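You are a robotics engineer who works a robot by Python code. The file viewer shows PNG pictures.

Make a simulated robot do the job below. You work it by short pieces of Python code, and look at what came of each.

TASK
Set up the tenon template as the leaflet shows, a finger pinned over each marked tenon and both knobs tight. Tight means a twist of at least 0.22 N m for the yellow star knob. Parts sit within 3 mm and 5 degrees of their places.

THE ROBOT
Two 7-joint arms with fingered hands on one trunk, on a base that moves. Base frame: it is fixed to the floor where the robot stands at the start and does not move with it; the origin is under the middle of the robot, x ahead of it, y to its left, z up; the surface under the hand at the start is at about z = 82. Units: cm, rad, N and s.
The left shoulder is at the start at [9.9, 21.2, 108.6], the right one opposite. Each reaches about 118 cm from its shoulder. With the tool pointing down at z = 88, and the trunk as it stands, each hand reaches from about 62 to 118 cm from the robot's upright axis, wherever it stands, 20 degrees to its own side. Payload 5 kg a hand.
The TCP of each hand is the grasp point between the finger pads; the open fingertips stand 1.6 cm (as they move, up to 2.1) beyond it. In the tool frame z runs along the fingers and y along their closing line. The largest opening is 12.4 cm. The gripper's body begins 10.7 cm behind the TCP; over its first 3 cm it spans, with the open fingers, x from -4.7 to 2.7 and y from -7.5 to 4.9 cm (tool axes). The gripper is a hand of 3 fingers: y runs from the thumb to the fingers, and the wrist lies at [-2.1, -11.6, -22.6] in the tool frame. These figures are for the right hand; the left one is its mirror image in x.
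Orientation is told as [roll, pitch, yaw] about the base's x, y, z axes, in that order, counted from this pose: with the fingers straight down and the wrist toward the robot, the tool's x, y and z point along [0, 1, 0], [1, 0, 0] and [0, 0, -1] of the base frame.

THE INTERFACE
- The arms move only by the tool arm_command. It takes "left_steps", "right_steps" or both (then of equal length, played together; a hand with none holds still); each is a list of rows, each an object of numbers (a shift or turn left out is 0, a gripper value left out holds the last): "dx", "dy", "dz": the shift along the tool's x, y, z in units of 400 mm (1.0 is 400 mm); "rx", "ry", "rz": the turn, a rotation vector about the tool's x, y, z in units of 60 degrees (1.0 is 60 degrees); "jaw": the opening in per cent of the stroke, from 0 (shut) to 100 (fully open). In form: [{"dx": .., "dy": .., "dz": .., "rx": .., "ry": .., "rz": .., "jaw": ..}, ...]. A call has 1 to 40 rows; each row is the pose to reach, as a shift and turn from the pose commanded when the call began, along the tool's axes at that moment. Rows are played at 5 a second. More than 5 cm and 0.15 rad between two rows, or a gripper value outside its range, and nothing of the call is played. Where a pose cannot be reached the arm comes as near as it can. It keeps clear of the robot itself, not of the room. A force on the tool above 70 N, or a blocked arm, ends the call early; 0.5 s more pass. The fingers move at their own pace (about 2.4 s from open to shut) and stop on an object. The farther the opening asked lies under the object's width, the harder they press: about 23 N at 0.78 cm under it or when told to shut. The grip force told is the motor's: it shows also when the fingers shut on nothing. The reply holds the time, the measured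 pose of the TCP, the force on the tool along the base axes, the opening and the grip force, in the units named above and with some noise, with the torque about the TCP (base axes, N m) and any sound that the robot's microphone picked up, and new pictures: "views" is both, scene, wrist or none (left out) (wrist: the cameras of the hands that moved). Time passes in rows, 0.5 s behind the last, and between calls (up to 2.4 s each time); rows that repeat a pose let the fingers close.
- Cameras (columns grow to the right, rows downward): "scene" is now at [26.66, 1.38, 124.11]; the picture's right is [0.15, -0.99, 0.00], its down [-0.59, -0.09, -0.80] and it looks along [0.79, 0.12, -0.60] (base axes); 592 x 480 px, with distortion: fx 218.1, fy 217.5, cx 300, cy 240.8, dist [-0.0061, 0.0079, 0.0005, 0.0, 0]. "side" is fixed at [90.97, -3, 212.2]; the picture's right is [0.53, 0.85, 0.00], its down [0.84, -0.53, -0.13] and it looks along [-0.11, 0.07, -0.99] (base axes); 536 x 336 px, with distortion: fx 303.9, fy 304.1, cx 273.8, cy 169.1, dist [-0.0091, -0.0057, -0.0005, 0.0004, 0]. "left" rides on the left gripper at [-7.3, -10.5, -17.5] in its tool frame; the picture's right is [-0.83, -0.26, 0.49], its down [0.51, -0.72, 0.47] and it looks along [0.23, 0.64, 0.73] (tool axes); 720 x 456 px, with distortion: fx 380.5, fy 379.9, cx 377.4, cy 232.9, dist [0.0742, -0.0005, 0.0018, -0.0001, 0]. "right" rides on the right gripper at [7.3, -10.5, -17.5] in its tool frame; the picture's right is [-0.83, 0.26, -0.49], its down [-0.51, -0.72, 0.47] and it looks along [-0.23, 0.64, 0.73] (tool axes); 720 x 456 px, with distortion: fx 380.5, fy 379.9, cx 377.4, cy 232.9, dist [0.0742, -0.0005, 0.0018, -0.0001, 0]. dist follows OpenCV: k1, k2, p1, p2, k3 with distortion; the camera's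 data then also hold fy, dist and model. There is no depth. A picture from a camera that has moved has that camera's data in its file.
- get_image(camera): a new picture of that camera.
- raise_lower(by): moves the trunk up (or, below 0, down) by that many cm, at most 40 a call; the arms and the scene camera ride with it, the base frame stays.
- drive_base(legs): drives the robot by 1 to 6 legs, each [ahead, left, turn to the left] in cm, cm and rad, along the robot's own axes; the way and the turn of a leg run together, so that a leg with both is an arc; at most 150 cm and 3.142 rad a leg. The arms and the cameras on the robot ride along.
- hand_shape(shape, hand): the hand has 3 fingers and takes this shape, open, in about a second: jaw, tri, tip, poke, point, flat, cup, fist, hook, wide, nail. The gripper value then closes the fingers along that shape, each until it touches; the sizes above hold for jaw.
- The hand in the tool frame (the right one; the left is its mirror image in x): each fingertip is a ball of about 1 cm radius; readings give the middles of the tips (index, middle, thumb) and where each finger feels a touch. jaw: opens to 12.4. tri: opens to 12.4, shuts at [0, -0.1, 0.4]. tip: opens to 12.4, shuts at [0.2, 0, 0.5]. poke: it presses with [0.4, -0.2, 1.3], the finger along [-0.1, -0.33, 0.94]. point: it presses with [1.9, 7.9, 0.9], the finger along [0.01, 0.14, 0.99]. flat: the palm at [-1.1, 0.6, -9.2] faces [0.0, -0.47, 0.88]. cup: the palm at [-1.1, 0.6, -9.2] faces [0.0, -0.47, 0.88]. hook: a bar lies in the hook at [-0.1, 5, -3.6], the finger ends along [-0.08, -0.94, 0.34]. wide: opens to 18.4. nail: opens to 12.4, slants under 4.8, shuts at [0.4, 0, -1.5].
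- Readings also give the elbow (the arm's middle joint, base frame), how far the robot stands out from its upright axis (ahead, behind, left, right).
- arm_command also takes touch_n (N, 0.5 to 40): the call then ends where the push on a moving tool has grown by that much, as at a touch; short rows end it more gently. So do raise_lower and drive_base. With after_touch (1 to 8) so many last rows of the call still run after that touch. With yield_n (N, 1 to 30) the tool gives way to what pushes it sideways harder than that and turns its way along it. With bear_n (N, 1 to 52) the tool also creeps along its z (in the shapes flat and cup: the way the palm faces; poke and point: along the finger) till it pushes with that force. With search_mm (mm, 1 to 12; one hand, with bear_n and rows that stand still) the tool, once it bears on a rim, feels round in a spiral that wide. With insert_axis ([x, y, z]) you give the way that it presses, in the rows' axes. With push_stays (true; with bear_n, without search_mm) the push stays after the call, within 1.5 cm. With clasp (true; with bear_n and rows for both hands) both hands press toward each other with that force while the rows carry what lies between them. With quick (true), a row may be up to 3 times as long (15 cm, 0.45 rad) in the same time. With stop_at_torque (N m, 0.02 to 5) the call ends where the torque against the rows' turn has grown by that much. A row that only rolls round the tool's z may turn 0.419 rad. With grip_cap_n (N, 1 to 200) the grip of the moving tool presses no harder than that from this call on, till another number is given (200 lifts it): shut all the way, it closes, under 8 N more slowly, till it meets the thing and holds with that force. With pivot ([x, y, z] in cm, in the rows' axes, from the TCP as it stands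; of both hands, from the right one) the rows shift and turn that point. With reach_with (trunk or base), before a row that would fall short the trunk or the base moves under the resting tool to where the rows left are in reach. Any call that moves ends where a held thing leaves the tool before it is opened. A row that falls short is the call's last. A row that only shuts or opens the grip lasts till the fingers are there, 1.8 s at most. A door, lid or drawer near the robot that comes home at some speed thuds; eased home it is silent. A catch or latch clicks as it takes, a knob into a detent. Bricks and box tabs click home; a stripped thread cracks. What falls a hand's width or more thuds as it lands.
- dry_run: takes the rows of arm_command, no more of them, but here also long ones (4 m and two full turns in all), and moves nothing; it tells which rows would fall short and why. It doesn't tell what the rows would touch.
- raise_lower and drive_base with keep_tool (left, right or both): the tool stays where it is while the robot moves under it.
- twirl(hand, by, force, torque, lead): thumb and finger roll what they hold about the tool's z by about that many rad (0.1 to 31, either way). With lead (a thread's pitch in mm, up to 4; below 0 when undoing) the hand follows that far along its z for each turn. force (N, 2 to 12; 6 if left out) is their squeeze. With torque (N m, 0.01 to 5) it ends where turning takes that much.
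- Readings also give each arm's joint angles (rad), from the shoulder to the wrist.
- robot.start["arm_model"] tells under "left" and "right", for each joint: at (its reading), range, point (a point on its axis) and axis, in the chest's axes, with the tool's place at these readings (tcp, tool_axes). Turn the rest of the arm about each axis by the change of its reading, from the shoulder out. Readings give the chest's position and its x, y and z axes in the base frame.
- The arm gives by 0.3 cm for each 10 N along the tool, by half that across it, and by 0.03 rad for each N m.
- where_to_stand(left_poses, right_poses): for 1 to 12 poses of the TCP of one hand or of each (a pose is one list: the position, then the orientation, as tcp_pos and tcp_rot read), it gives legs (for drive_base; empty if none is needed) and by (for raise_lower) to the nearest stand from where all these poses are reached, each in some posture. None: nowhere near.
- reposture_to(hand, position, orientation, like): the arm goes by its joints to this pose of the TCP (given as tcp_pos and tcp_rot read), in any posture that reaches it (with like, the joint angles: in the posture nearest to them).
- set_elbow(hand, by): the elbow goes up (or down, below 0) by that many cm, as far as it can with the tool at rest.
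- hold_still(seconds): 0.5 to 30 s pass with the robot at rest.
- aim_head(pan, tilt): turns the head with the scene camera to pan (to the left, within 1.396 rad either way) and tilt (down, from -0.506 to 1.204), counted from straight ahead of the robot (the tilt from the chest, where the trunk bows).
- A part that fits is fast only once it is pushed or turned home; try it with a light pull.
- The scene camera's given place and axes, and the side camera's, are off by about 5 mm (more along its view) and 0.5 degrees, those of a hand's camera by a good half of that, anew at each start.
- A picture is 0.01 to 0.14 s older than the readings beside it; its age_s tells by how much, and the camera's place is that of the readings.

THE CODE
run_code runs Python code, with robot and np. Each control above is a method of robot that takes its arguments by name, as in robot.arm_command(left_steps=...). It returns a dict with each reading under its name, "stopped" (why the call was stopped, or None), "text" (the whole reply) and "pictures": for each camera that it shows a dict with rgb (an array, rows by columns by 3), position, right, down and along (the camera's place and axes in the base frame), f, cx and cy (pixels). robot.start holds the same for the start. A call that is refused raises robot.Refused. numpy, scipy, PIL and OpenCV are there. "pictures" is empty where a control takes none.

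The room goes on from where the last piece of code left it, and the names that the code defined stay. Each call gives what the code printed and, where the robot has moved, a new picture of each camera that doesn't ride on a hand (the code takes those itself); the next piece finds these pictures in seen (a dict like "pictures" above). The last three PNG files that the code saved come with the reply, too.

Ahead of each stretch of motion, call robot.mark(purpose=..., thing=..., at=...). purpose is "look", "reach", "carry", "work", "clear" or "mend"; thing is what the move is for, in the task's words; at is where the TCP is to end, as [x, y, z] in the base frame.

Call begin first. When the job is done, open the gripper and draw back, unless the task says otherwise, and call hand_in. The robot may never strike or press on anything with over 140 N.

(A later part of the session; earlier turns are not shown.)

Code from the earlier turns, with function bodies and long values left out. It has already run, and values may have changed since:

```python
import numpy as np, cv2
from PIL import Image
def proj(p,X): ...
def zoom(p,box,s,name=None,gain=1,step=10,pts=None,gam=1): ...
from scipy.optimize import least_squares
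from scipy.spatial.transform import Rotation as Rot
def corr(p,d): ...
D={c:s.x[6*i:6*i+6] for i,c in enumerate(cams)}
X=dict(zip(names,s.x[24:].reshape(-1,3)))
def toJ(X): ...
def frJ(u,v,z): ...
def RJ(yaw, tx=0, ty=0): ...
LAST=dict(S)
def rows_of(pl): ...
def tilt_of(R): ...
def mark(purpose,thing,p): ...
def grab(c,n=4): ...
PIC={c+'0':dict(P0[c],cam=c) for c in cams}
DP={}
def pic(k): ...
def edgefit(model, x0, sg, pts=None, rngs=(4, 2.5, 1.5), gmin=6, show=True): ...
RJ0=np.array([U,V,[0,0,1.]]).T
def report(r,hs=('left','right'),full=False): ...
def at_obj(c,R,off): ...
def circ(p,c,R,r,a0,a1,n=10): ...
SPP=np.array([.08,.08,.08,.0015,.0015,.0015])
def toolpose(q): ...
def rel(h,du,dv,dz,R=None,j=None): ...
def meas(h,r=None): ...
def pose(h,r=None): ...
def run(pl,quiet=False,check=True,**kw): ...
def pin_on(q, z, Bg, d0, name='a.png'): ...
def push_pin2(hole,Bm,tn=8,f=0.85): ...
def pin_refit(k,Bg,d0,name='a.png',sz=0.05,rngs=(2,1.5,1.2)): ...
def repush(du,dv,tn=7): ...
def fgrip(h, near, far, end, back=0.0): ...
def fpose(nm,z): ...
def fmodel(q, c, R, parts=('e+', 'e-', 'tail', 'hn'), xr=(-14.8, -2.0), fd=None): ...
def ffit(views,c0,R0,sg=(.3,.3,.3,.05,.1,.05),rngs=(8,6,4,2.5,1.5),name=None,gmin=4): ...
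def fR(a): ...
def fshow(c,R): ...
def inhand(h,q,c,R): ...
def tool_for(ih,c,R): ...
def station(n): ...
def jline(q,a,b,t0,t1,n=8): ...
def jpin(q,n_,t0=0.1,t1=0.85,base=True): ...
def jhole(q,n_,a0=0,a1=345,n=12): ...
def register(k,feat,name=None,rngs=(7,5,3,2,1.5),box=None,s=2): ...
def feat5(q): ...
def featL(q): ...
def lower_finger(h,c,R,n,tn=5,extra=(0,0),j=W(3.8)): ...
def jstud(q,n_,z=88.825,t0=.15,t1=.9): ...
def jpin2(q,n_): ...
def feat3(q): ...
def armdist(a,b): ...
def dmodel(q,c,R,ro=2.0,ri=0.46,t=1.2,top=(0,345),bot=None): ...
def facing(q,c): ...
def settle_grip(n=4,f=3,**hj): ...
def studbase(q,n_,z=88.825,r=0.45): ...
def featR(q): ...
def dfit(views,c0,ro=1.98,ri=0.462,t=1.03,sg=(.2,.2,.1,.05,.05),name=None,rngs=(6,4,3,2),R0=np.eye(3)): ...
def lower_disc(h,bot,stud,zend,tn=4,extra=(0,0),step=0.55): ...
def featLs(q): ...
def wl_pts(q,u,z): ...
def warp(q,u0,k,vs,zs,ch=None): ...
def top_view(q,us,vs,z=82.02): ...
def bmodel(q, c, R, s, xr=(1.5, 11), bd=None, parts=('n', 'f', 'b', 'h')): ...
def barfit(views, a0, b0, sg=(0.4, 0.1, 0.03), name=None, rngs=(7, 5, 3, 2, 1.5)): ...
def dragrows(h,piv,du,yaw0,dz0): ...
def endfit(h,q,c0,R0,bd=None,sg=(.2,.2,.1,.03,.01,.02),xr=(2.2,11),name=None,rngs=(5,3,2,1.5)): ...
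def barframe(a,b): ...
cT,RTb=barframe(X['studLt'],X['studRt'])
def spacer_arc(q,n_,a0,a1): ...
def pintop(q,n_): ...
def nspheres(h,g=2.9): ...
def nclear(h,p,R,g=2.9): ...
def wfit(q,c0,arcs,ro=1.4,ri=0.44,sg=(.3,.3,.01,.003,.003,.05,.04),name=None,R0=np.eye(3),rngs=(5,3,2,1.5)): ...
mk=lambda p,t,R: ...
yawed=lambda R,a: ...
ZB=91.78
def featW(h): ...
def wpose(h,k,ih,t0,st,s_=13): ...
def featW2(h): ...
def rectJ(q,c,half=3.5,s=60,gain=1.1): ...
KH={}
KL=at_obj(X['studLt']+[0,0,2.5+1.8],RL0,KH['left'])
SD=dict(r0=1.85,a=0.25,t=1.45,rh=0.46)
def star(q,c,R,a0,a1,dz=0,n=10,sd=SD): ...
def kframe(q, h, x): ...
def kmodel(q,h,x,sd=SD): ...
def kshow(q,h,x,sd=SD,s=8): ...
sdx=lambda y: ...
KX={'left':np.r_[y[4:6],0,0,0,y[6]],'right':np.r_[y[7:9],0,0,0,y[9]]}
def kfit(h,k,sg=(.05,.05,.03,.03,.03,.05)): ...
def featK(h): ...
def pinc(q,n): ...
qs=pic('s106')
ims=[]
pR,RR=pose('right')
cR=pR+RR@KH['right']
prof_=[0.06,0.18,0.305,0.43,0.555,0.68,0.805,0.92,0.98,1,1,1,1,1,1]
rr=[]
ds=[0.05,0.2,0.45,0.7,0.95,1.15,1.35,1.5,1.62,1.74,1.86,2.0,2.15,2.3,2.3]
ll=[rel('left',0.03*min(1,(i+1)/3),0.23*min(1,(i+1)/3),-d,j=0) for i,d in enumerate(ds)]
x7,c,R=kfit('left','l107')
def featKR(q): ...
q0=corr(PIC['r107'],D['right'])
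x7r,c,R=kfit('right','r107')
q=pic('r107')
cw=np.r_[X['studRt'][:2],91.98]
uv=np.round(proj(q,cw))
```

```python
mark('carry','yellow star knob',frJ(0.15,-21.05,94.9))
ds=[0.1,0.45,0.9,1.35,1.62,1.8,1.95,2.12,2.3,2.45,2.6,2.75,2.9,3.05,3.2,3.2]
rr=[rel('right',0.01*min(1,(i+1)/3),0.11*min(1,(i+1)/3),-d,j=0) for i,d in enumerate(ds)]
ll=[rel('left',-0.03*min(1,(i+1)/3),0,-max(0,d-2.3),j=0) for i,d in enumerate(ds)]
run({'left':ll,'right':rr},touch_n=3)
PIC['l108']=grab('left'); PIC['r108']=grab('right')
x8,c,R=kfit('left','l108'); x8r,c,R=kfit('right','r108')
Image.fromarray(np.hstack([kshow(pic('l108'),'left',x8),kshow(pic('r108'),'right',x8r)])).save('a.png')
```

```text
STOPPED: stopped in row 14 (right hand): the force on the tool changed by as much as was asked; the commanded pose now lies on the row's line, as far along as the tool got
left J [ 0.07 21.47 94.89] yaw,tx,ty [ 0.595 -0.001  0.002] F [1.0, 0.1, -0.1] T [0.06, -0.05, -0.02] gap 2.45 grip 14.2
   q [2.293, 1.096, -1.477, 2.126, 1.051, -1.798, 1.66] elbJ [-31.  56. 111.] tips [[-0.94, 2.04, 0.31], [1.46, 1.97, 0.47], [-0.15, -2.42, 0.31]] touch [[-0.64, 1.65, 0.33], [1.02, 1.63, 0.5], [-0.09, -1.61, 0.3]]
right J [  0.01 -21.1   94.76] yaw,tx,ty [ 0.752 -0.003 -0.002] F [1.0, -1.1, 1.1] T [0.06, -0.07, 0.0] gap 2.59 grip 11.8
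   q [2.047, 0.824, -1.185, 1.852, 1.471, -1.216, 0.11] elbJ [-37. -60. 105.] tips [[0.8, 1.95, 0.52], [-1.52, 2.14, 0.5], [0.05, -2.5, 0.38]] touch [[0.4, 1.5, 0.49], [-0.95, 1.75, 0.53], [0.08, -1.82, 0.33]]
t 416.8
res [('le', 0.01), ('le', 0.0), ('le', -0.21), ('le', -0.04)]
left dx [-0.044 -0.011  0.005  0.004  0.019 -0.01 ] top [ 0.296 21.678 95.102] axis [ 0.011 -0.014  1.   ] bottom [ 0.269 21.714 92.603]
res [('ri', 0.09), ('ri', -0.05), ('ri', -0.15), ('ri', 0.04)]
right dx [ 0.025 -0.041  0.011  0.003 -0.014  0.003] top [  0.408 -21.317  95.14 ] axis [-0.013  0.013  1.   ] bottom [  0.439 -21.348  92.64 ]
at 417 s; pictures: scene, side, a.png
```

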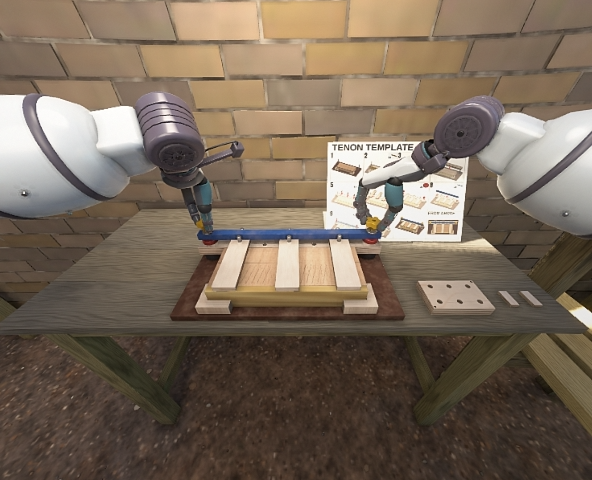

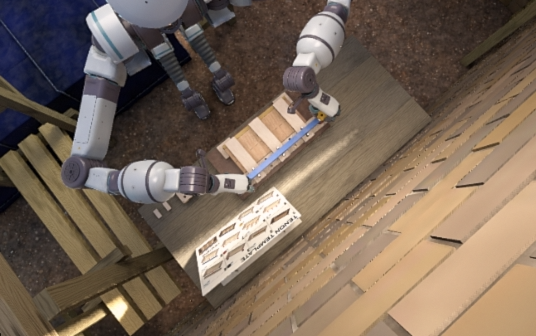

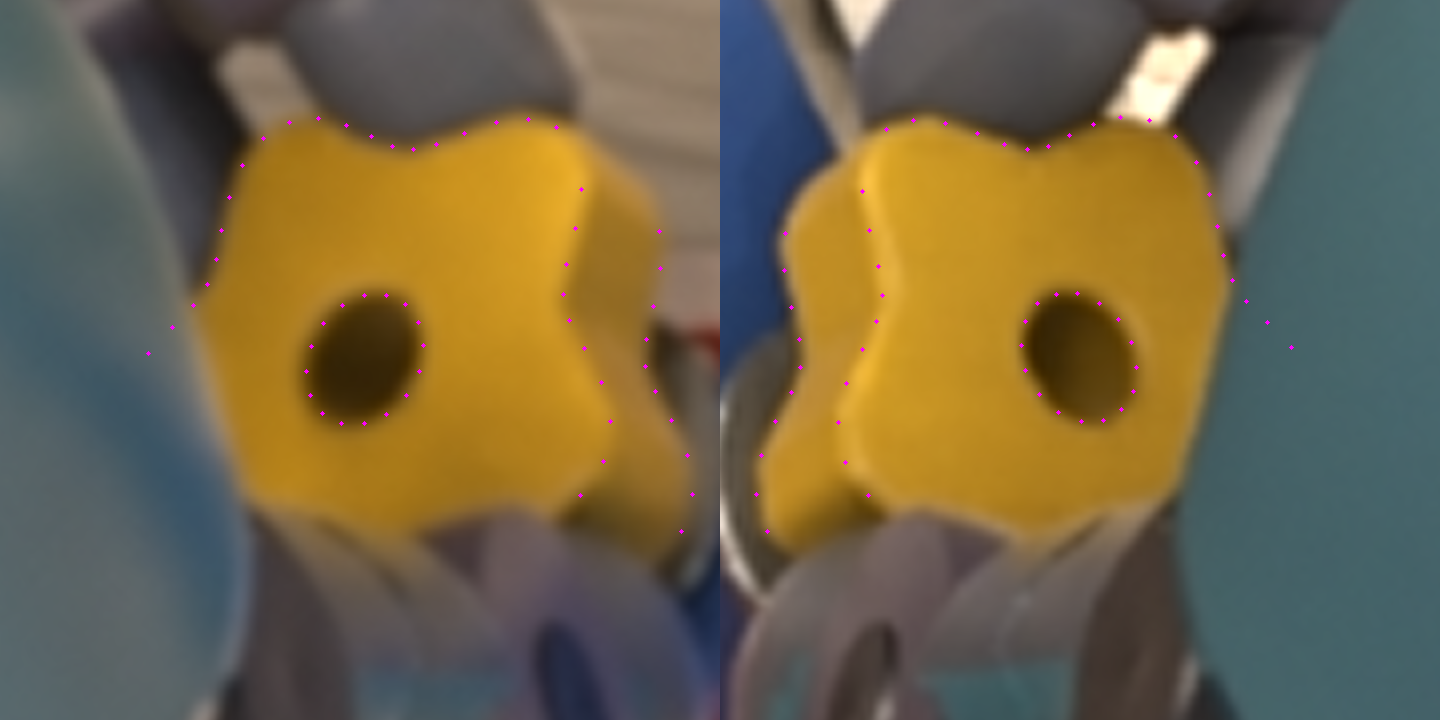

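```python
AXH={'left':np.array([0.12,0.14,0]),'right':np.array([-0.22,0.03,0])}
AXW={h:pose(h)[0]+pose(h)[1]@AXH[h] for h in AXH}
print({h:(toJ(AXW[h]),tilt_of(pose(h)[1])) for h in AXW})
def sweep(h,y0,y1,n,j,z0=0,z1=0):
    out=[]
    w=np.r_[0.55,np.ones(n-2),0.55]; s=np.cumsum(w)/w.sum()
    for t in s:
        R=RJ(y0+(y1-y0)*t); out.append((at_obj(AXW[h]+[0,0,z0+(z1-z0)*t],R,AXH[h]),R,j))
    return out
YA={h:float(tilt_of(pose(h)[1])[0]) for h in AXH}
pl={'left':sweep('left',YA['left'],-1.28,8,0),'right':sweep('right',YA['right'],-1.3,8,0)}
try: print(robot.dry_run(**rows_of(pl))['text'][:300])
except robot.Refused as e: print('refused',e)
print(rows_of(pl)['left_steps'][:3])
mark('work','yellow star knob',AXW['left'])
try:
    run(pl,bear_n=3,stop_at_torque=0.25,grip_cap_n=18)
except robot.Refused as e: print('refused',e)
```

```text
{'left': (array([ 0.183, 21.731, 94.857]), array([0.6, 0. , 0. ])), 'right': (array([  0.212, -21.137,  94.81 ]), array([0.75, 0.  , 0.  ]))}
every row is in reach
left fingertips at the last pose, as now bent (base frame): [[69.9, 30.4, 94.5], [72.1, 31.5, 94.4], [68.8, 34.8, 94.6]]
right fingertips at the last pose, as now bent (base frame): [[78.0, -11.2, 94.3], [75.9, -12.2, 94.3], [75.5, -7.4, 94.5]]
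[{'dx': 0.0005399668186038807, 'dy': -0.00039849159886632687, 'dz': 0.0, 'rx': 0.0, 'ry': 0.0, 'rz': 0.13914126243538527, 'jaw': 0.0}, {'dx': 0.0016459605412903516, 'dy': -0.0009064245306436389, 'dz': 0.0, 'rx': 0.0, 'ry': 0.0, 'rz': 0.391995876248988, 'jaw': 0.0}, {'dx': 0.0028463367387483495, 'dy': -0.0011072103926499453, 'dz': 0.0, 'rx': 0.0, 'ry': 0.0, 'rz': 0.6448504900625907, 'jaw': 0.0}]
left J [-0.09 21.61 94.86] yaw,tx,ty [-1.28  -0.006  0.004] F [-0.4, -2.5, 2.6] T [-0.05, 0.04, 0.03] gap 2.39 grip 18.1
   q [2.107, 1.234, -1.271, 1.827, 1.932, -1.222, -0.571] elbJ [-36.  60. 108.] tips [[-0.91, 2.12, 0.52], [1.62, 1.97, 0.51], [-0.12, -2.3, 0.27]] touch [[-0.78, 1.53, 0.44], [1.15, 1.42, 0.37], [-0.15, -1.51, 0.31]]
right J [  0.36 -21.21  94.77] yaw,tx,ty [-1.297 -0.001  0.002] F [1.2, -3.1, 0.2] T [-0.06, -0.02, 0.04] gap 2.58 grip 17.7
   q [2.396, 0.501, -1.639, 1.765, 1.279, -2.03, 2.304] elbJ [-27. -49. 117.] tips [[0.96, 2.05, 0.44], [-1.65, 2.12, 0.46], [-0.04, -2.27, 0.3]] touch [[0.44, 1.55, 0.46], [-0.99, 1.66, 0.52], [0.06, -1.6, 0.28]]
t 419.1
at 419 s; pictures: scene, side
```

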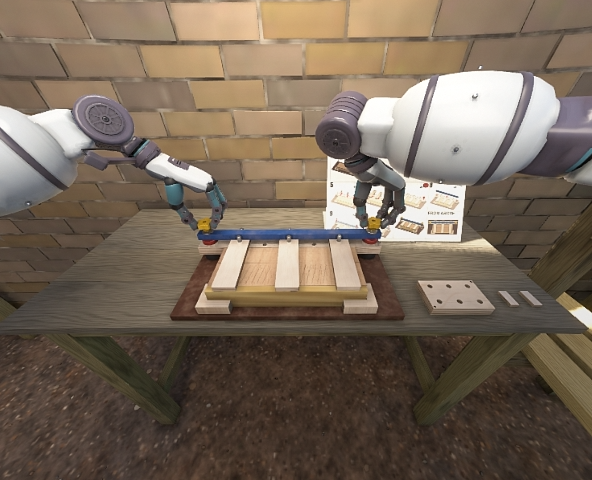

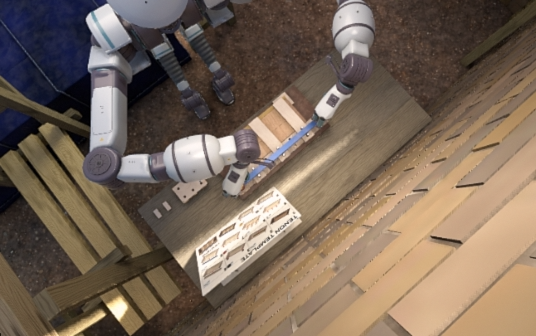

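```python
PIC['l109']=grab('left'); PIC['r109']=grab('right')
x9,c,R=kfit('left','l109'); x9r,c,R=kfit('right','r109')
Image.fromarray(np.vstack([zoom(pic(k),(0,0,720,456),1.3,None,step=0,gain=1.2) for k in('l109','r109')])).save('b.png')
PIC['s109']=grab('scene',8); qs=pic('s109')
def sceneK(k):
    qs=pic(k); ims=[]
    for st in('studLt','studRt'):
        uv=np.round(proj(qs,X[st])); ims.append(zoom(qs,np.r_[uv-[18,18],uv+[18,18]],18,None,step=0,gain=1.2))
    return np.hstack(ims)
Image.fromarray(sceneK('s109')).save('a.png')
print({h:(toJ(pose(h)[0]+pose(h)[1]@AXH[h]),tilt_of(pose(h)[1])) for h in AXW})
```

```text
res [('le', 0.2), ('le', -0.1), ('le', -0.07), ('le', -0.01)]
left dx [-0.076  0.026 -0.008  0.005  0.009 -0.021] top [ 0.25  21.565 95.036] axis [-0.011 -0.004  1.   ] bottom [ 0.276 21.575 92.536]
res [('ri', -0.02), ('ri', -0.07), ('ri', -0.25), ('ri', -0.09)]
right dx [ 0.023  0.105 -0.018  0.009 -0.011  0.002] top [  0.101 -21.211  95.001] axis [ 0.013 -0.007  1.   ] bottom [  0.068 -21.192  92.501]
{'left': (array([ 0.157, 21.678, 94.71 ]), array([-1.28,  0.  ,  0.  ])), 'right': (array([  0.234, -21.182,  94.643]), array([-1.3,  0. ,  0. ]))}
at 419 s; pictures: scene, side, b.png, a.png
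```

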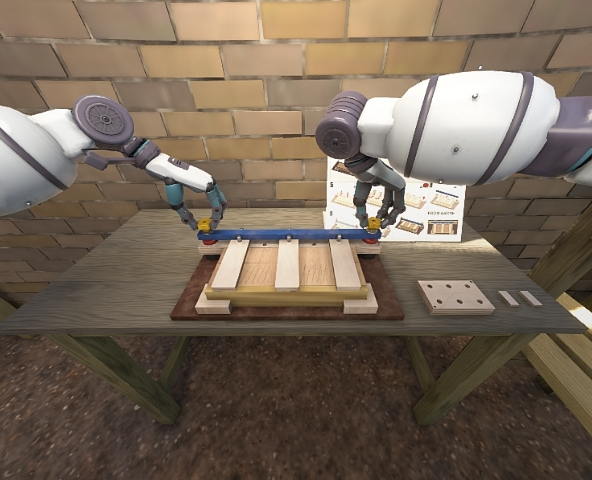

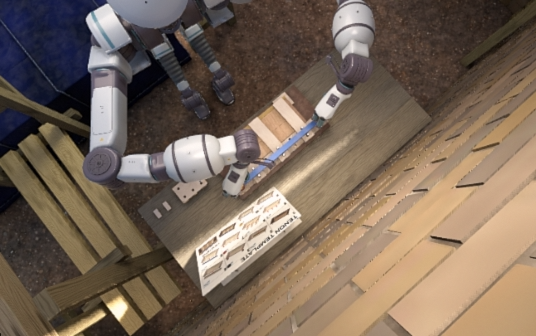

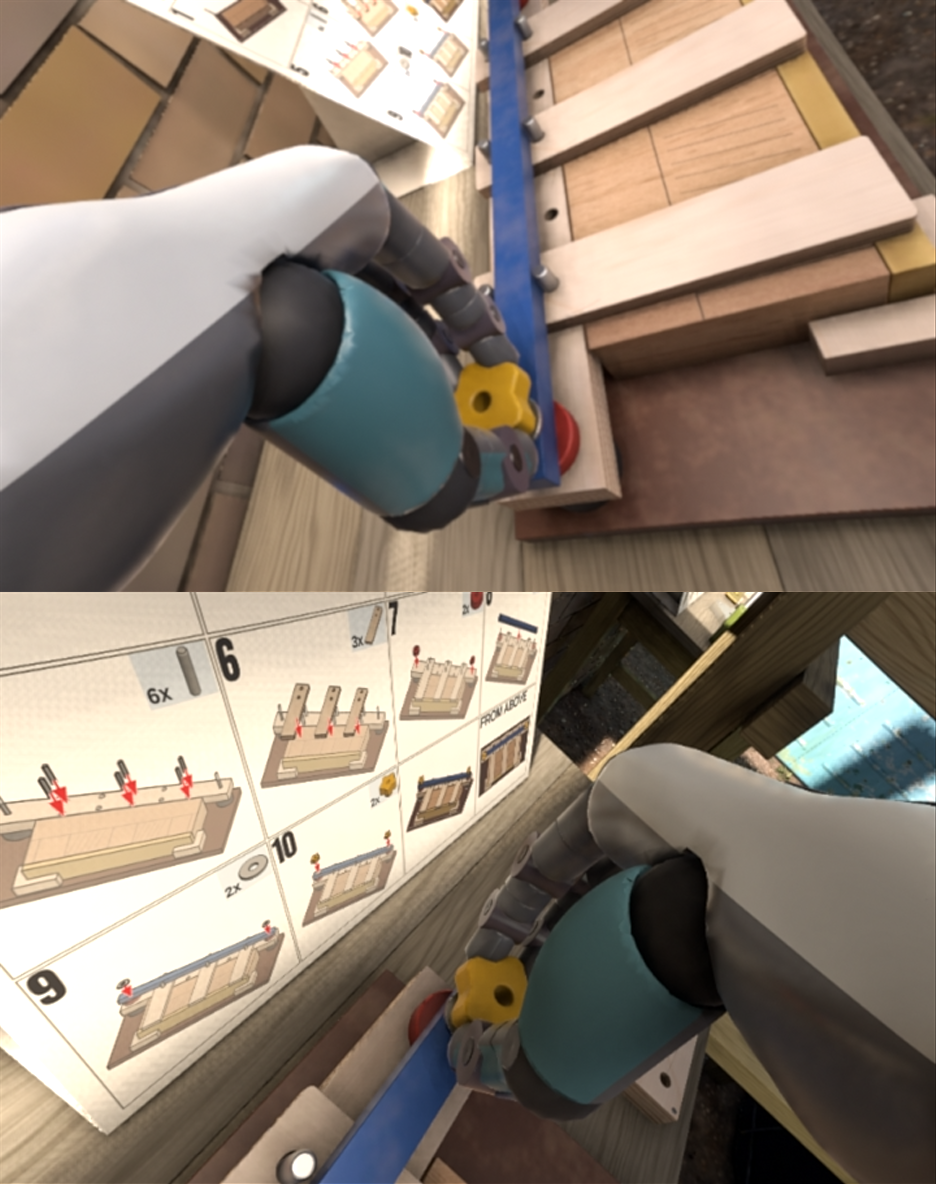

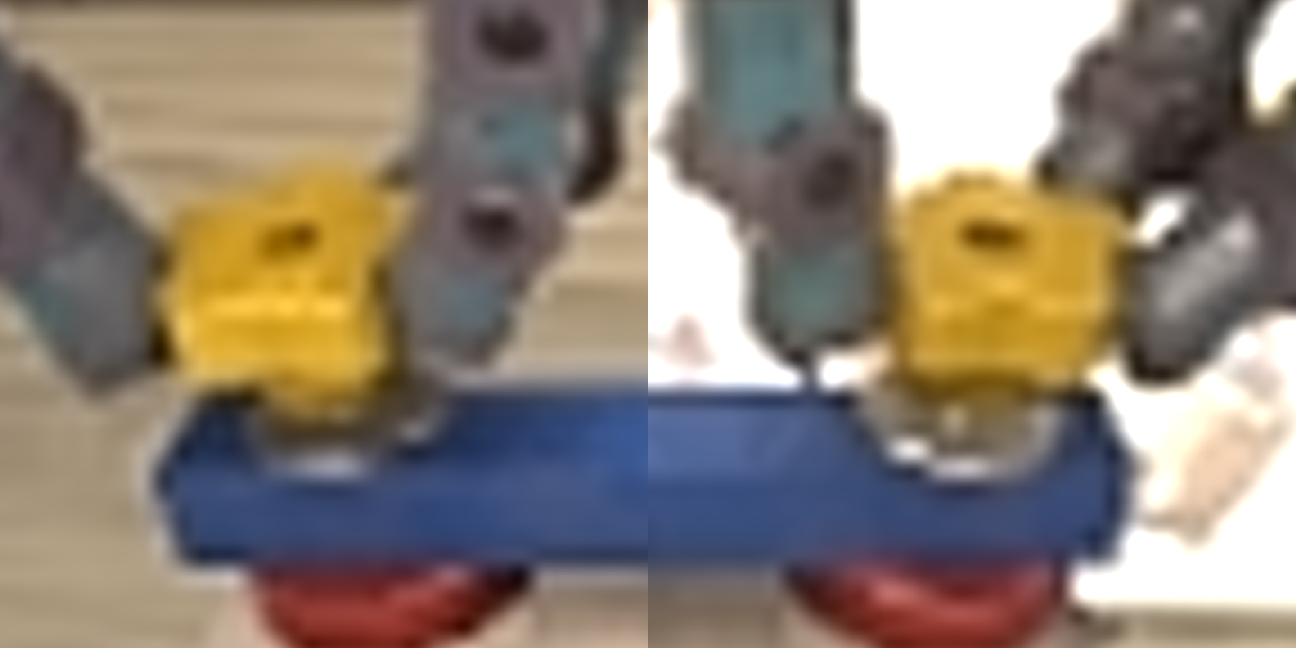

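```python
AXW={'left':frJ(0.19,21.63,94.78),'right':frJ(0.29,-21.24,94.72)}
YEND={'left':-1.36,'right':-1.2}; TURN={'left':1.875,'right':2.05}
def regrip(hs,back=2*np.pi*2/5,n=8,z=None):
    pl={}
    for h in hs:
        p,R=pose(h); y=float(np.arctan2(*( (RJ0.T@R[:,1])[[1,0]] )))
        b=back[h] if isinstance(back,dict) else back
        sw=sweep(h,y,y+b,n,42); pl[h]=[(p,R,42)]+sw+[(sw[-1][0],sw[-1][1],0)]
    return run(pl,quiet=True)
def yaw_(h,m=False):
    R=(meas(h) if m else pose(h))[1]; return float(np.arctan2(*((RJ0.T@R[:,1])[[1,0]])))
def turn(hs,n=9,tq=0.2,yend=None,f=3):
    y0={h:yaw_(h) for h in hs}; yend=yend or YEND
    r=run({h:sweep(h,y0[h],yend[h],n,0) for h in hs},bear_n=f,stop_at_torque=tq)
    for h in hs: TURN[h]+=y0[h]-yaw_(h,True)
    return r
def look(tag):
    ims=[]
    for h in('left','right'):
        k=h[0]+tag; PIC[k]=grab(h); x,c,R=kfit(h,k,sg=(.05,.05,.12,.02,.02,.08)); ims.append(kshow(pic(k),h,x,s=7))
    PIC['s'+tag]=grab('scene',8)
    Image.fromarray(np.hstack(ims)).save('a.png'); Image.fromarray(sceneK('s'+tag)).save('b.png'); print('turns',{h:round(TURN[h]/6.283,2) for h in TURN})
r=regrip(('left','right')); report(LAST)
turn(('left','right'))
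look('110')
```

```text
left J [ 0.14 21.45 94.72] yaw,tx,ty [1.233 0.001 0.002] F [0.0, 1.8, 0.3] T [0.02, -0.01, -0.02] gap 2.69 grip 12.3
   q [2.525, 0.93, -1.777, 1.979, 1.306, -2.009, 2.304] elbJ [-26.  50. 118.] tips [[-0.78, 2.3, 0.56], [1.59, 2.35, 0.55], [0.04, -2.32, 0.3]] touch [[-0.28, 1.87, 0.52], [0.95, 1.9, 0.47], [0.08, -1.5, 0.32]]
right J [ -0.05 -21.27  94.7 ] yaw,tx,ty [ 1.212 -0.002 -0.001] F [-0.1, -3.6, -0.6] T [-0.02, -0.01, 0.01] gap 2.97 grip 16.1
   q [2.279, 0.813, -1.492, 1.695, 1.946, -1.122, -0.52] elbJ [-37. -60. 111.] tips [[0.89, 2.25, 0.41], [-1.48, 2.13, 0.39], [-0.03, -2.5, 0.28]] touch [[0.33, 1.77, 0.36], [-0.87, 1.65, 0.36], [0.02, -1.67, 0.32]]
t 424.8
left J [-0.03 21.79 94.59] yaw,tx,ty [-1.357 -0.001  0.008] F [-1.2, -0.6, 2.5] T [-0.04, -0.02, 0.04] gap 2.45 grip 17.7
   q [2.302, 1.23, -1.51, 1.803, 2.032, -1.19, -0.688] elbJ [-36.  60. 111.] tips [[-0.77, 2.2, 0.42], [1.59, 2.04, 0.44], [-0.12, -2.34, 0.34]] touch [[-0.51, 1.68, 0.54], [0.99, 1.68, 0.33], [0.05, -1.52, 0.33]]
right J [  0.45 -21.2   94.63] yaw,tx,ty [-1.198  0.     0.009] F [-2.5, -2.7, 2.2] T [-0.06, -0.03, 0.01] gap 2.69 grip 18.1
   q [2.372, 0.525, -1.6, 1.801, 1.216, -2.011, 2.211] elbJ [-28. -49. 116.] tips [[0.9, 2.18, 0.39], [-1.62, 2.05, 0.39], [-0.16, -2.24, 0.36]] touch [[0.26, 1.81, 0.43], [-0.97, 1.64, 0.43], [0.01, -1.56, 0.29]]
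t 427.3
res [('le', 0.11), ('le', -0.11), ('le', -0.12), ('le', 0.01)]
left dx [-0.08   0.019 -0.1    0.003  0.003 -0.051] top [ 0.267 21.461 94.944] axis [-0.01  -0.001  1.   ] bottom [ 0.292 21.462 92.444]
res [('ri', -0.08), ('ri', 0.09), ('ri', -0.2), ('ri', -0.04)]
right dx [ 0.048  0.045 -0.186  0.013 -0.013 -0.025] top [  0.163 -21.231  95.025] axis [ 0.009 -0.01   1.   ] bottom [  0.14  -21.206  92.525]
turns {'left': 0.71, 'right': 0.71}
at 427 s; pictures: scene, side, a.png, b.png
```

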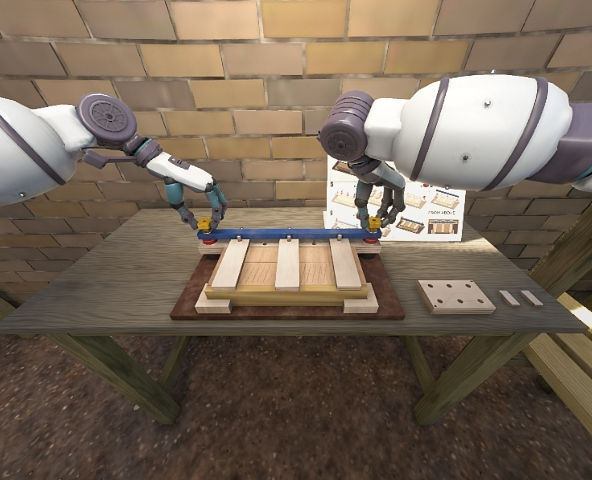

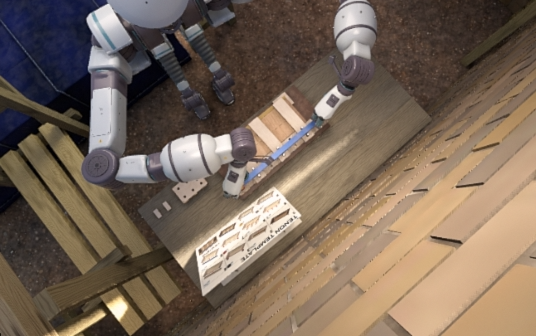

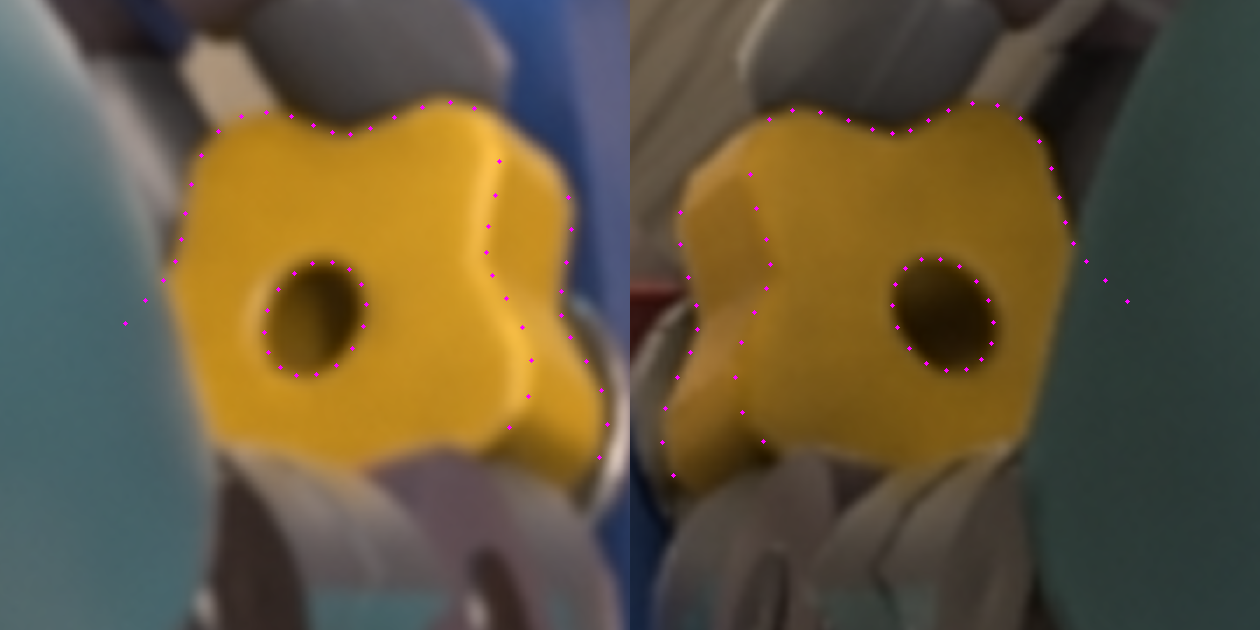

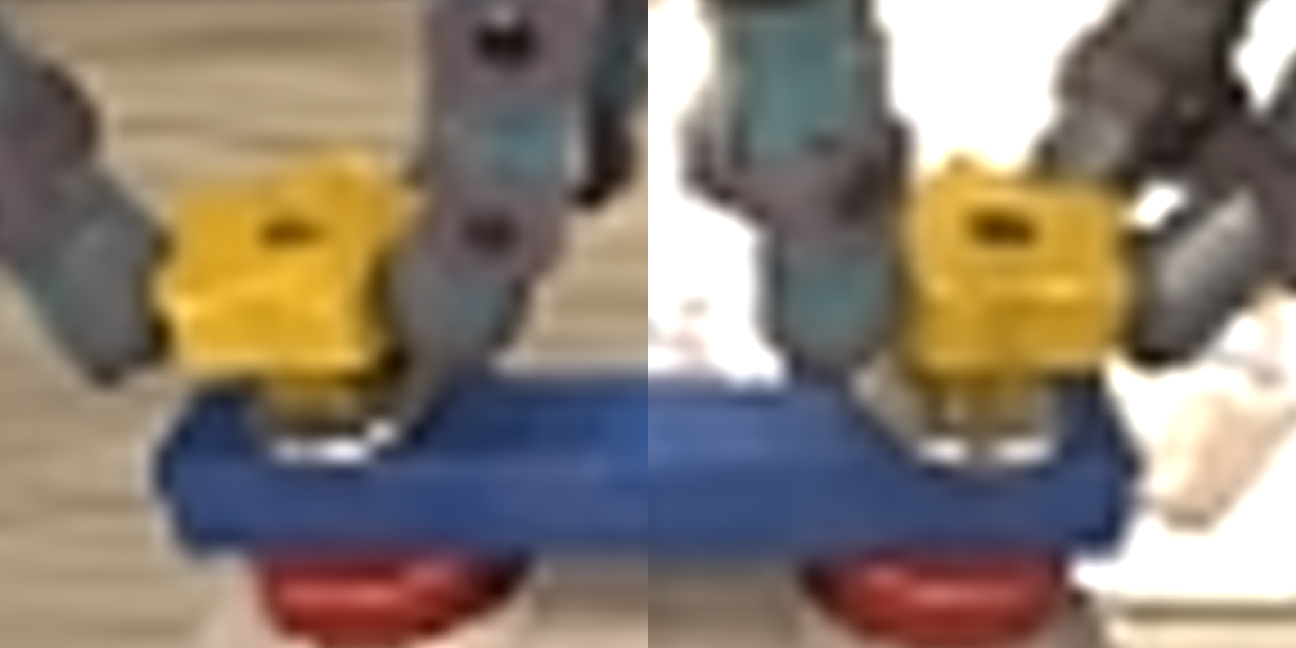

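```python
def regrip(hs,back=2*np.pi*2/5,n=8):
    pl={}
    for h in hs:
        p,R=pose(h); y=yaw_(h); b=back[h] if isinstance(back,dict) else back
        sw=sweep(h,y,y+b,n,42); pl[h]=[(p,R,42)]+sw+[(sw[-1][0],sw[-1][1],10)]
    return run(pl,quiet=True)
AXW={'left':frJ(0.19,21.63,94.68),'right':frJ(0.27,-21.26,94.68)}
for i in range(2):
    regrip(('left','right')); print('regrip t',LAST['clock'],[(LAST[h+'_finger_gap'],LAST[h+'_grip_force'],round(LAST[h+'_tcp_pos'][2],2)) for h in AXW])
    r=turn(('left','right'))
    if r.get('stopped'): break
    for h in AXW: AXW[h][2]-=0.06
look('111')
```

```text
Traceback (most recent call last):
  File "code222", line 9, in <module>
    regrip(('left','right')); print('regrip t',LAST['clock'],[(LAST[h+'_finger_gap'],LAST[h+'_grip_force'],round(LAST[h+'_tcp_pos'][2],2)) for h in AXW])
    ~~~~~~^^^^^^^^^^^^^^^^^^
  File "code222", line 6, in regrip
    return run(pl,quiet=True)
  File "code81", line 15, in run
    r=upd(robot.arm_command(**rw,**kw))
          ~~~~~~~~~~~~~~~~~^^^^^^^^^^^
Refused: row 2 steps farther than a row can; nothing moved
at 427 s; pictures: scene, side
```

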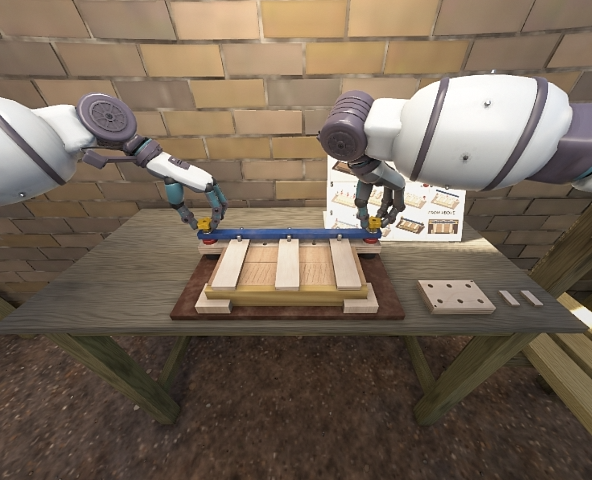

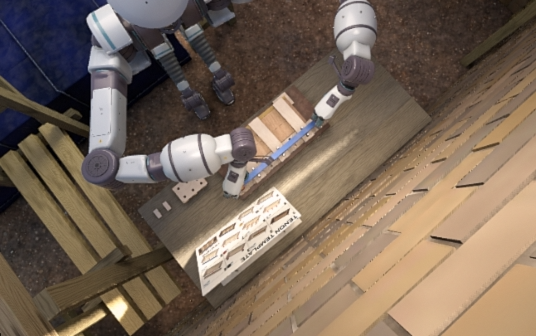

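```python
print({h:(toJ(pose(h)[0]+pose(h)[1]@AXH[h]),Rot.from_matrix(RJ(yaw_(h)).T@pose(h)[1]).as_rotvec()) for h in AXW})
def sweep(h,y0,y1,n,j,z0=0,z1=0):
    out=[]; tot=abs(y1-y0)
    w=np.r_[0.55,np.ones(n-2),0.55]; w=w/w.sum()*tot
    if w[0]>0.14: w[0]=0.14; w[1:]*=(tot-0.14)/w[1:].sum()
    for t in np.cumsum(w)/tot:
        R=RJ(y0+(y1-y0)*t); out.append((at_obj(AXW[h]+[0,0,z0+(z1-z0)*t],R,AXH[h]),R,j))
    return out
for i in range(2):
    regrip(('left','right')); print('regrip t',LAST['clock'],[(LAST[h+'_finger_gap'],LAST[h+'_grip_force'],round(LAST[h+'_tcp_pos'][2],2)) for h in AXW])
    r=turn(('left','right'))
    if r.get('stopped'): break
    for h in AXW: AXW[h][2]-=0.06
look('111')
```

```text
{'left': (array([ 0.194, 21.559, 94.443]), array([ 0.,  0., -0.])), 'right': (array([  0.302, -21.239,  94.39 ]), array([-0.,  0., -0.]))}
regrip t 432.7 [(2.83, 12.5, 94.54), (2.83, 18.0, 94.61)]
left J [ 0.05 21.62 94.42] yaw,tx,ty [-1.36  -0.005  0.009] F [-4.4, -1.5, 1.5] T [-0.01, 0.04, 0.0] gap 2.72 grip 18.4
   q [2.323, 1.23, -1.536, 1.803, 2.037, -1.182, -0.693] elbJ [-36.  60. 111.] tips [[-0.86, 2.17, 0.54], [1.63, 2.15, 0.4], [-0.2, -2.31, 0.29]] touch [[-0.53, 1.58, 0.52], [0.89, 1.83, 0.38], [-0.03, -1.55, 0.3]]
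right J [  0.43 -21.11  94.63] yaw,tx,ty [-1.199  0.001  0.013] F [-0.6, -0.6, 1.8] T [-0.01, -0.07, 0.07] gap 2.74 grip 18.3
   q [2.347, 0.527, -1.573, 1.805, 1.194, -2.028, 2.204] elbJ [-28. -50. 115.] tips [[0.92, 2.15, 0.51], [-1.62, 2.05, 0.39], [-0.17, -2.29, 0.27]] touch [[0.35, 1.68, 0.43], [-1.08, 1.72, 0.4], [-0.08, -1.52, 0.31]]
t 435.1
regrip t 440.5 [(2.7, 18.4, 94.47), (2.69, 16.7, 94.64)]
left J [ 0.   21.73 94.37] yaw,tx,ty [-1.362 -0.005  0.008] F [-1.2, -1.4, 4.1] T [-0.04, -0.02, 0.04] gap 2.74 grip 18.2
   q [2.309, 1.23, -1.524, 1.803, 2.037, -1.183, -0.696] elbJ [-36.  60. 110.] tips [[-0.91, 2.15, 0.53], [1.49, 2.28, 0.35], [-0.13, -2.35, 0.25]] touch [[-0.62, 1.59, 0.56], [0.9, 1.78, 0.43], [0.04, -1.49, 0.23]]
right J [  0.36 -21.25  94.65] yaw,tx,ty [-1.2    0.     0.011] F [-2.4, -0.2, 4.1] T [0.01, -0.02, 0.02] gap 2.6 grip 17.9
   q [2.351, 0.527, -1.574, 1.803, 1.197, -2.028, 2.204] elbJ [-28. -50. 115.] tips [[0.86, 2.14, 0.43], [-1.62, 2.0, 0.38], [-0.09, -2.42, 0.27]] touch [[0.44, 1.7, 0.5], [-1.18, 1.57, 0.51], [-0.07, -1.59, 0.32]]
t 442.9
res [('le', 0.13), ('le', -0.13), ('le', -0.09), ('le', -0.06)]
left dx [-0.106  0.038 -0.263  0.001  0.001 -0.034] top [ 0.266 21.44  94.921] axis [-0.01   0.004  1.   ] bottom [ 0.291 21.431 92.421]
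res [('ri', -0.1), ('ri', -0.03), ('ri', -0.1), ('ri', -0.03)]
right dx [ 0.07   0.027 -0.038  0.011 -0.016 -0.043] top [  0.136 -21.183  95.009] axis [ 0.009 -0.008  1.   ] bottom [  0.114 -21.164  92.51 ]
turns {'left': 1.51, 'right': 1.51}
at 443 s; pictures: scene, side, a.png, b.png
```

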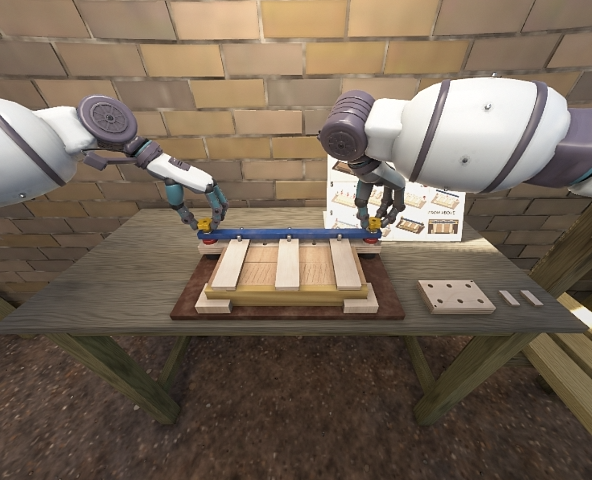

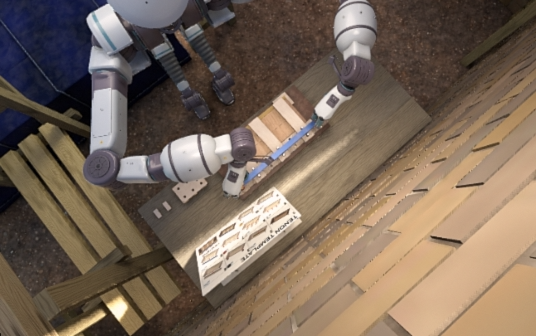

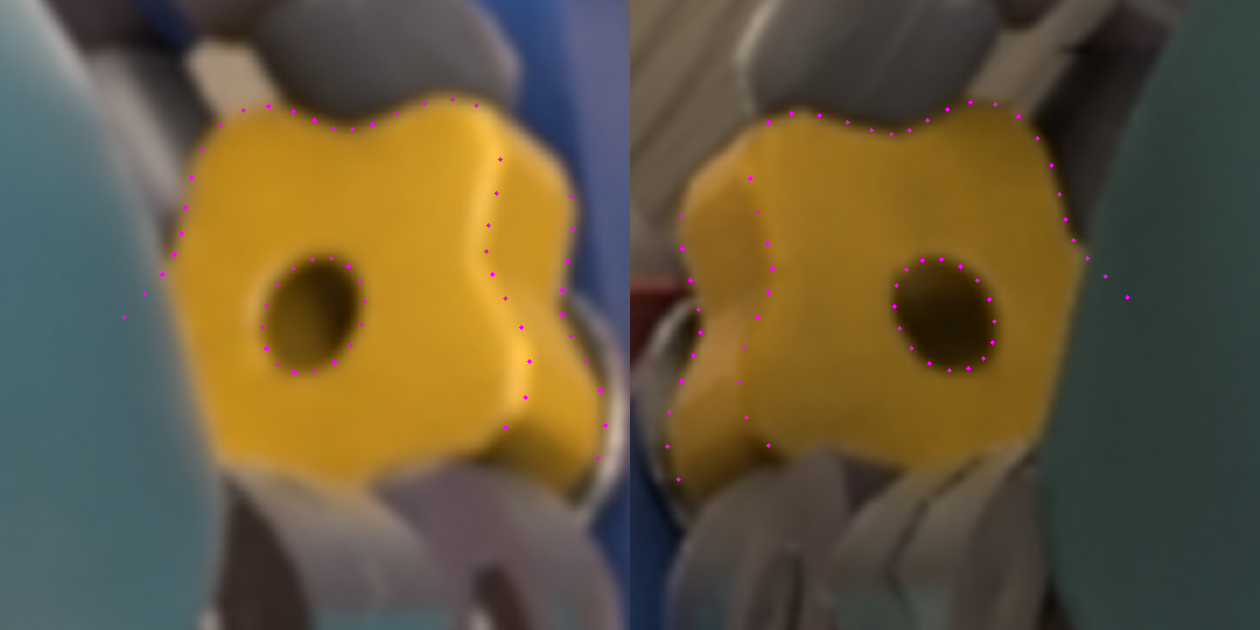

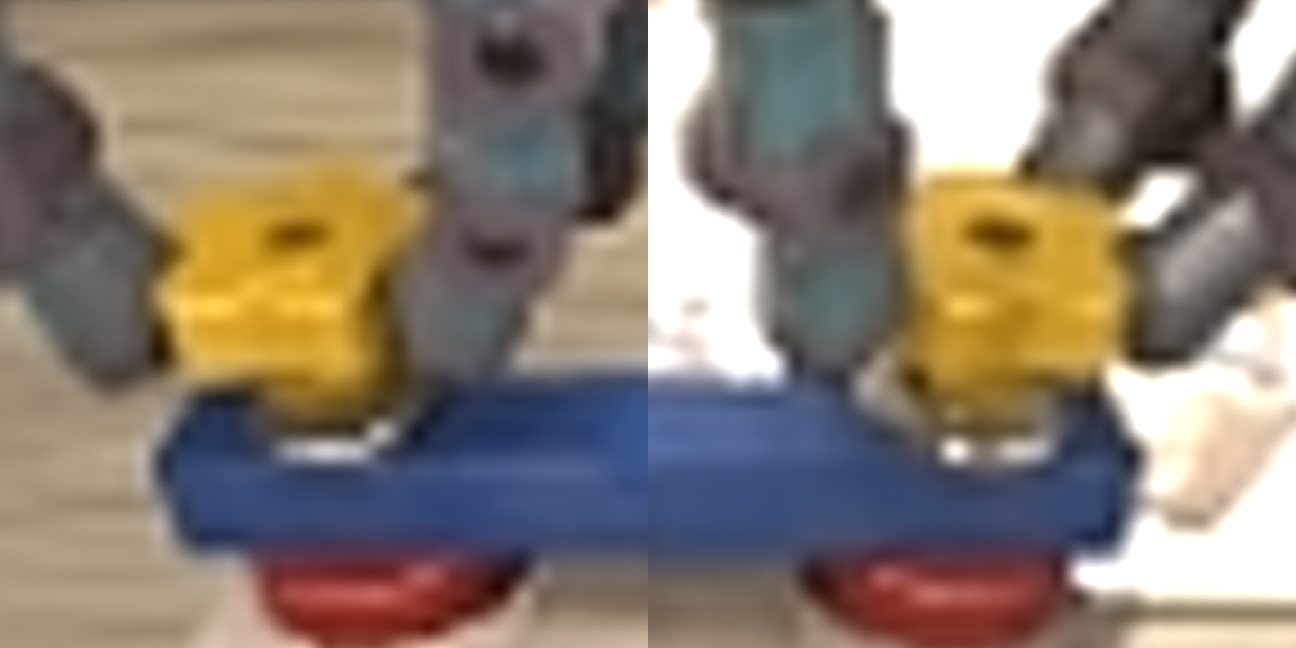

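```python
def patch_shift(qa,qb,Xc,r=14):
    # where does the patch round Xc in qa lie in qb, against the prediction (px)
    ua=proj(qa,Xc); ub=proj(qb,Xc)
    g=lambda q:np.log(np.asarray(q['rgb'],np.float32)+8)
    A=cv2.getRectSubPix(g(qa),(2*r+1,2*r+1),tuple(map(float,ua))); B=g(qb)
    def f(d):
        P_=cv2.getRectSubPix(B,(2*r+1,2*r+1),(float(ub[0]+d[0]),float(ub[1]+d[1]))); e=(P_-P_.mean((0,1)))-(A-A.mean((0,1))); return e.ravel()
    s=least_squares(f,[0.01,0.01],diff_step=None,x_scale=1,loss='soft_l1',f_scale=0.05,jac=lambda d:np.stack([(f(d+e)-f(d-e))/0.6 for e in(np.array([.3,0]),np.array([0,.3]))],1))
    return ub+s.x
def coreg(ka,kb,pts):
    qa=pic(ka); DP[kb]=np.zeros(6); h=PIC[kb]['cam']; obs=[patch_shift(qa,pic(kb),Xc) for Xc in pts]
    f=lambda x:np.r_[np.concatenate([(proj(corr(PIC[kb],D[h]+x),Xc)-o)/0.2 for Xc,o in zip(pts,obs)]),x/(SPP*2)]
    s=least_squares(f,np.zeros(6),x_scale=SPP,loss='soft_l1'); DP[kb]=s.x; return np.round(np.abs(s.fun[:-6]).mean()*0.2,2)
def holez(h,k,st,axis=None):
    q=pic(k); x=edgefit(lambda x:kmodel(q,h,x,SD),KX[h]+[0,0,-.1,0,0,0],(.1,.1,.15,.02,.02,.08),rngs=(2.5,2,1.5),gmin=3,show=False); c=kframe(q,h,x)[0]
    d=c-q['position']; d/=np.linalg.norm(d); a=(X[st] if axis is None else axis)
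    t=((a-q['position'])[:2]@d[:2])/(d[:2]@d[:2]); p=q['position']+t*d; return p[2],np.linalg.norm((p-a)[:2])
ptsL=[frJ(-1.58,13.17,91.6),frJ(-1.55,0.2,91.6),X['h2n'],frJ(-1.9,21.6,90),frJ(-0.9,24.0,91.7),frJ(-4.2,25,88.8),frJ(-17,16,90),frJ(-4,16,90)]
ptsR=[frJ(2.05,-12.77,91.6),frJ(2.3,-21.0,90),frJ(4.6,-25,88.8),frJ(5,-15.7,90),frJ(10,-20,85),frJ(13,-30,90),frJ(12,-14,89)]
for h,st,pts,ks in(('left','studLt',ptsL,('l109','l110','l111')),('right','studRt',ptsR,('r109','r110','r111'))):
    for k in ks:
        e=coreg(ks[1],k,pts) if k!=ks[1] else 0
        print(k,e,np.round(holez(h,k,st),3),np.round(DP.get(k,np.zeros(6))[:3],2))
Image.fromarray(np.vstack([zoom(pic(k),(0,0,720,456),1.3,None,step=0,gain=1.2,pts=proj(pic(k),np.array(p_))) for k,p_ in(('l111',ptsL),('r111',ptsR))])).save('b.png')
```

```text
l109 0.63 [95.198  0.01 ] [-0.04  0.02  0.04]
l110 0 [95.102  0.056] [0. 0. 0.]
l111 0.12 [95.036  0.066] [0.01 0.01 0.04]
r109 0.81 [95.064  0.239] [ 0.04  0.   -0.02]
r110 0 [94.984  0.185] [0. 0. 0.]
r111 0.11 [94.847  0.189] [-0.02  0.04  0.14]
at 443 s; pictures: b.png
```

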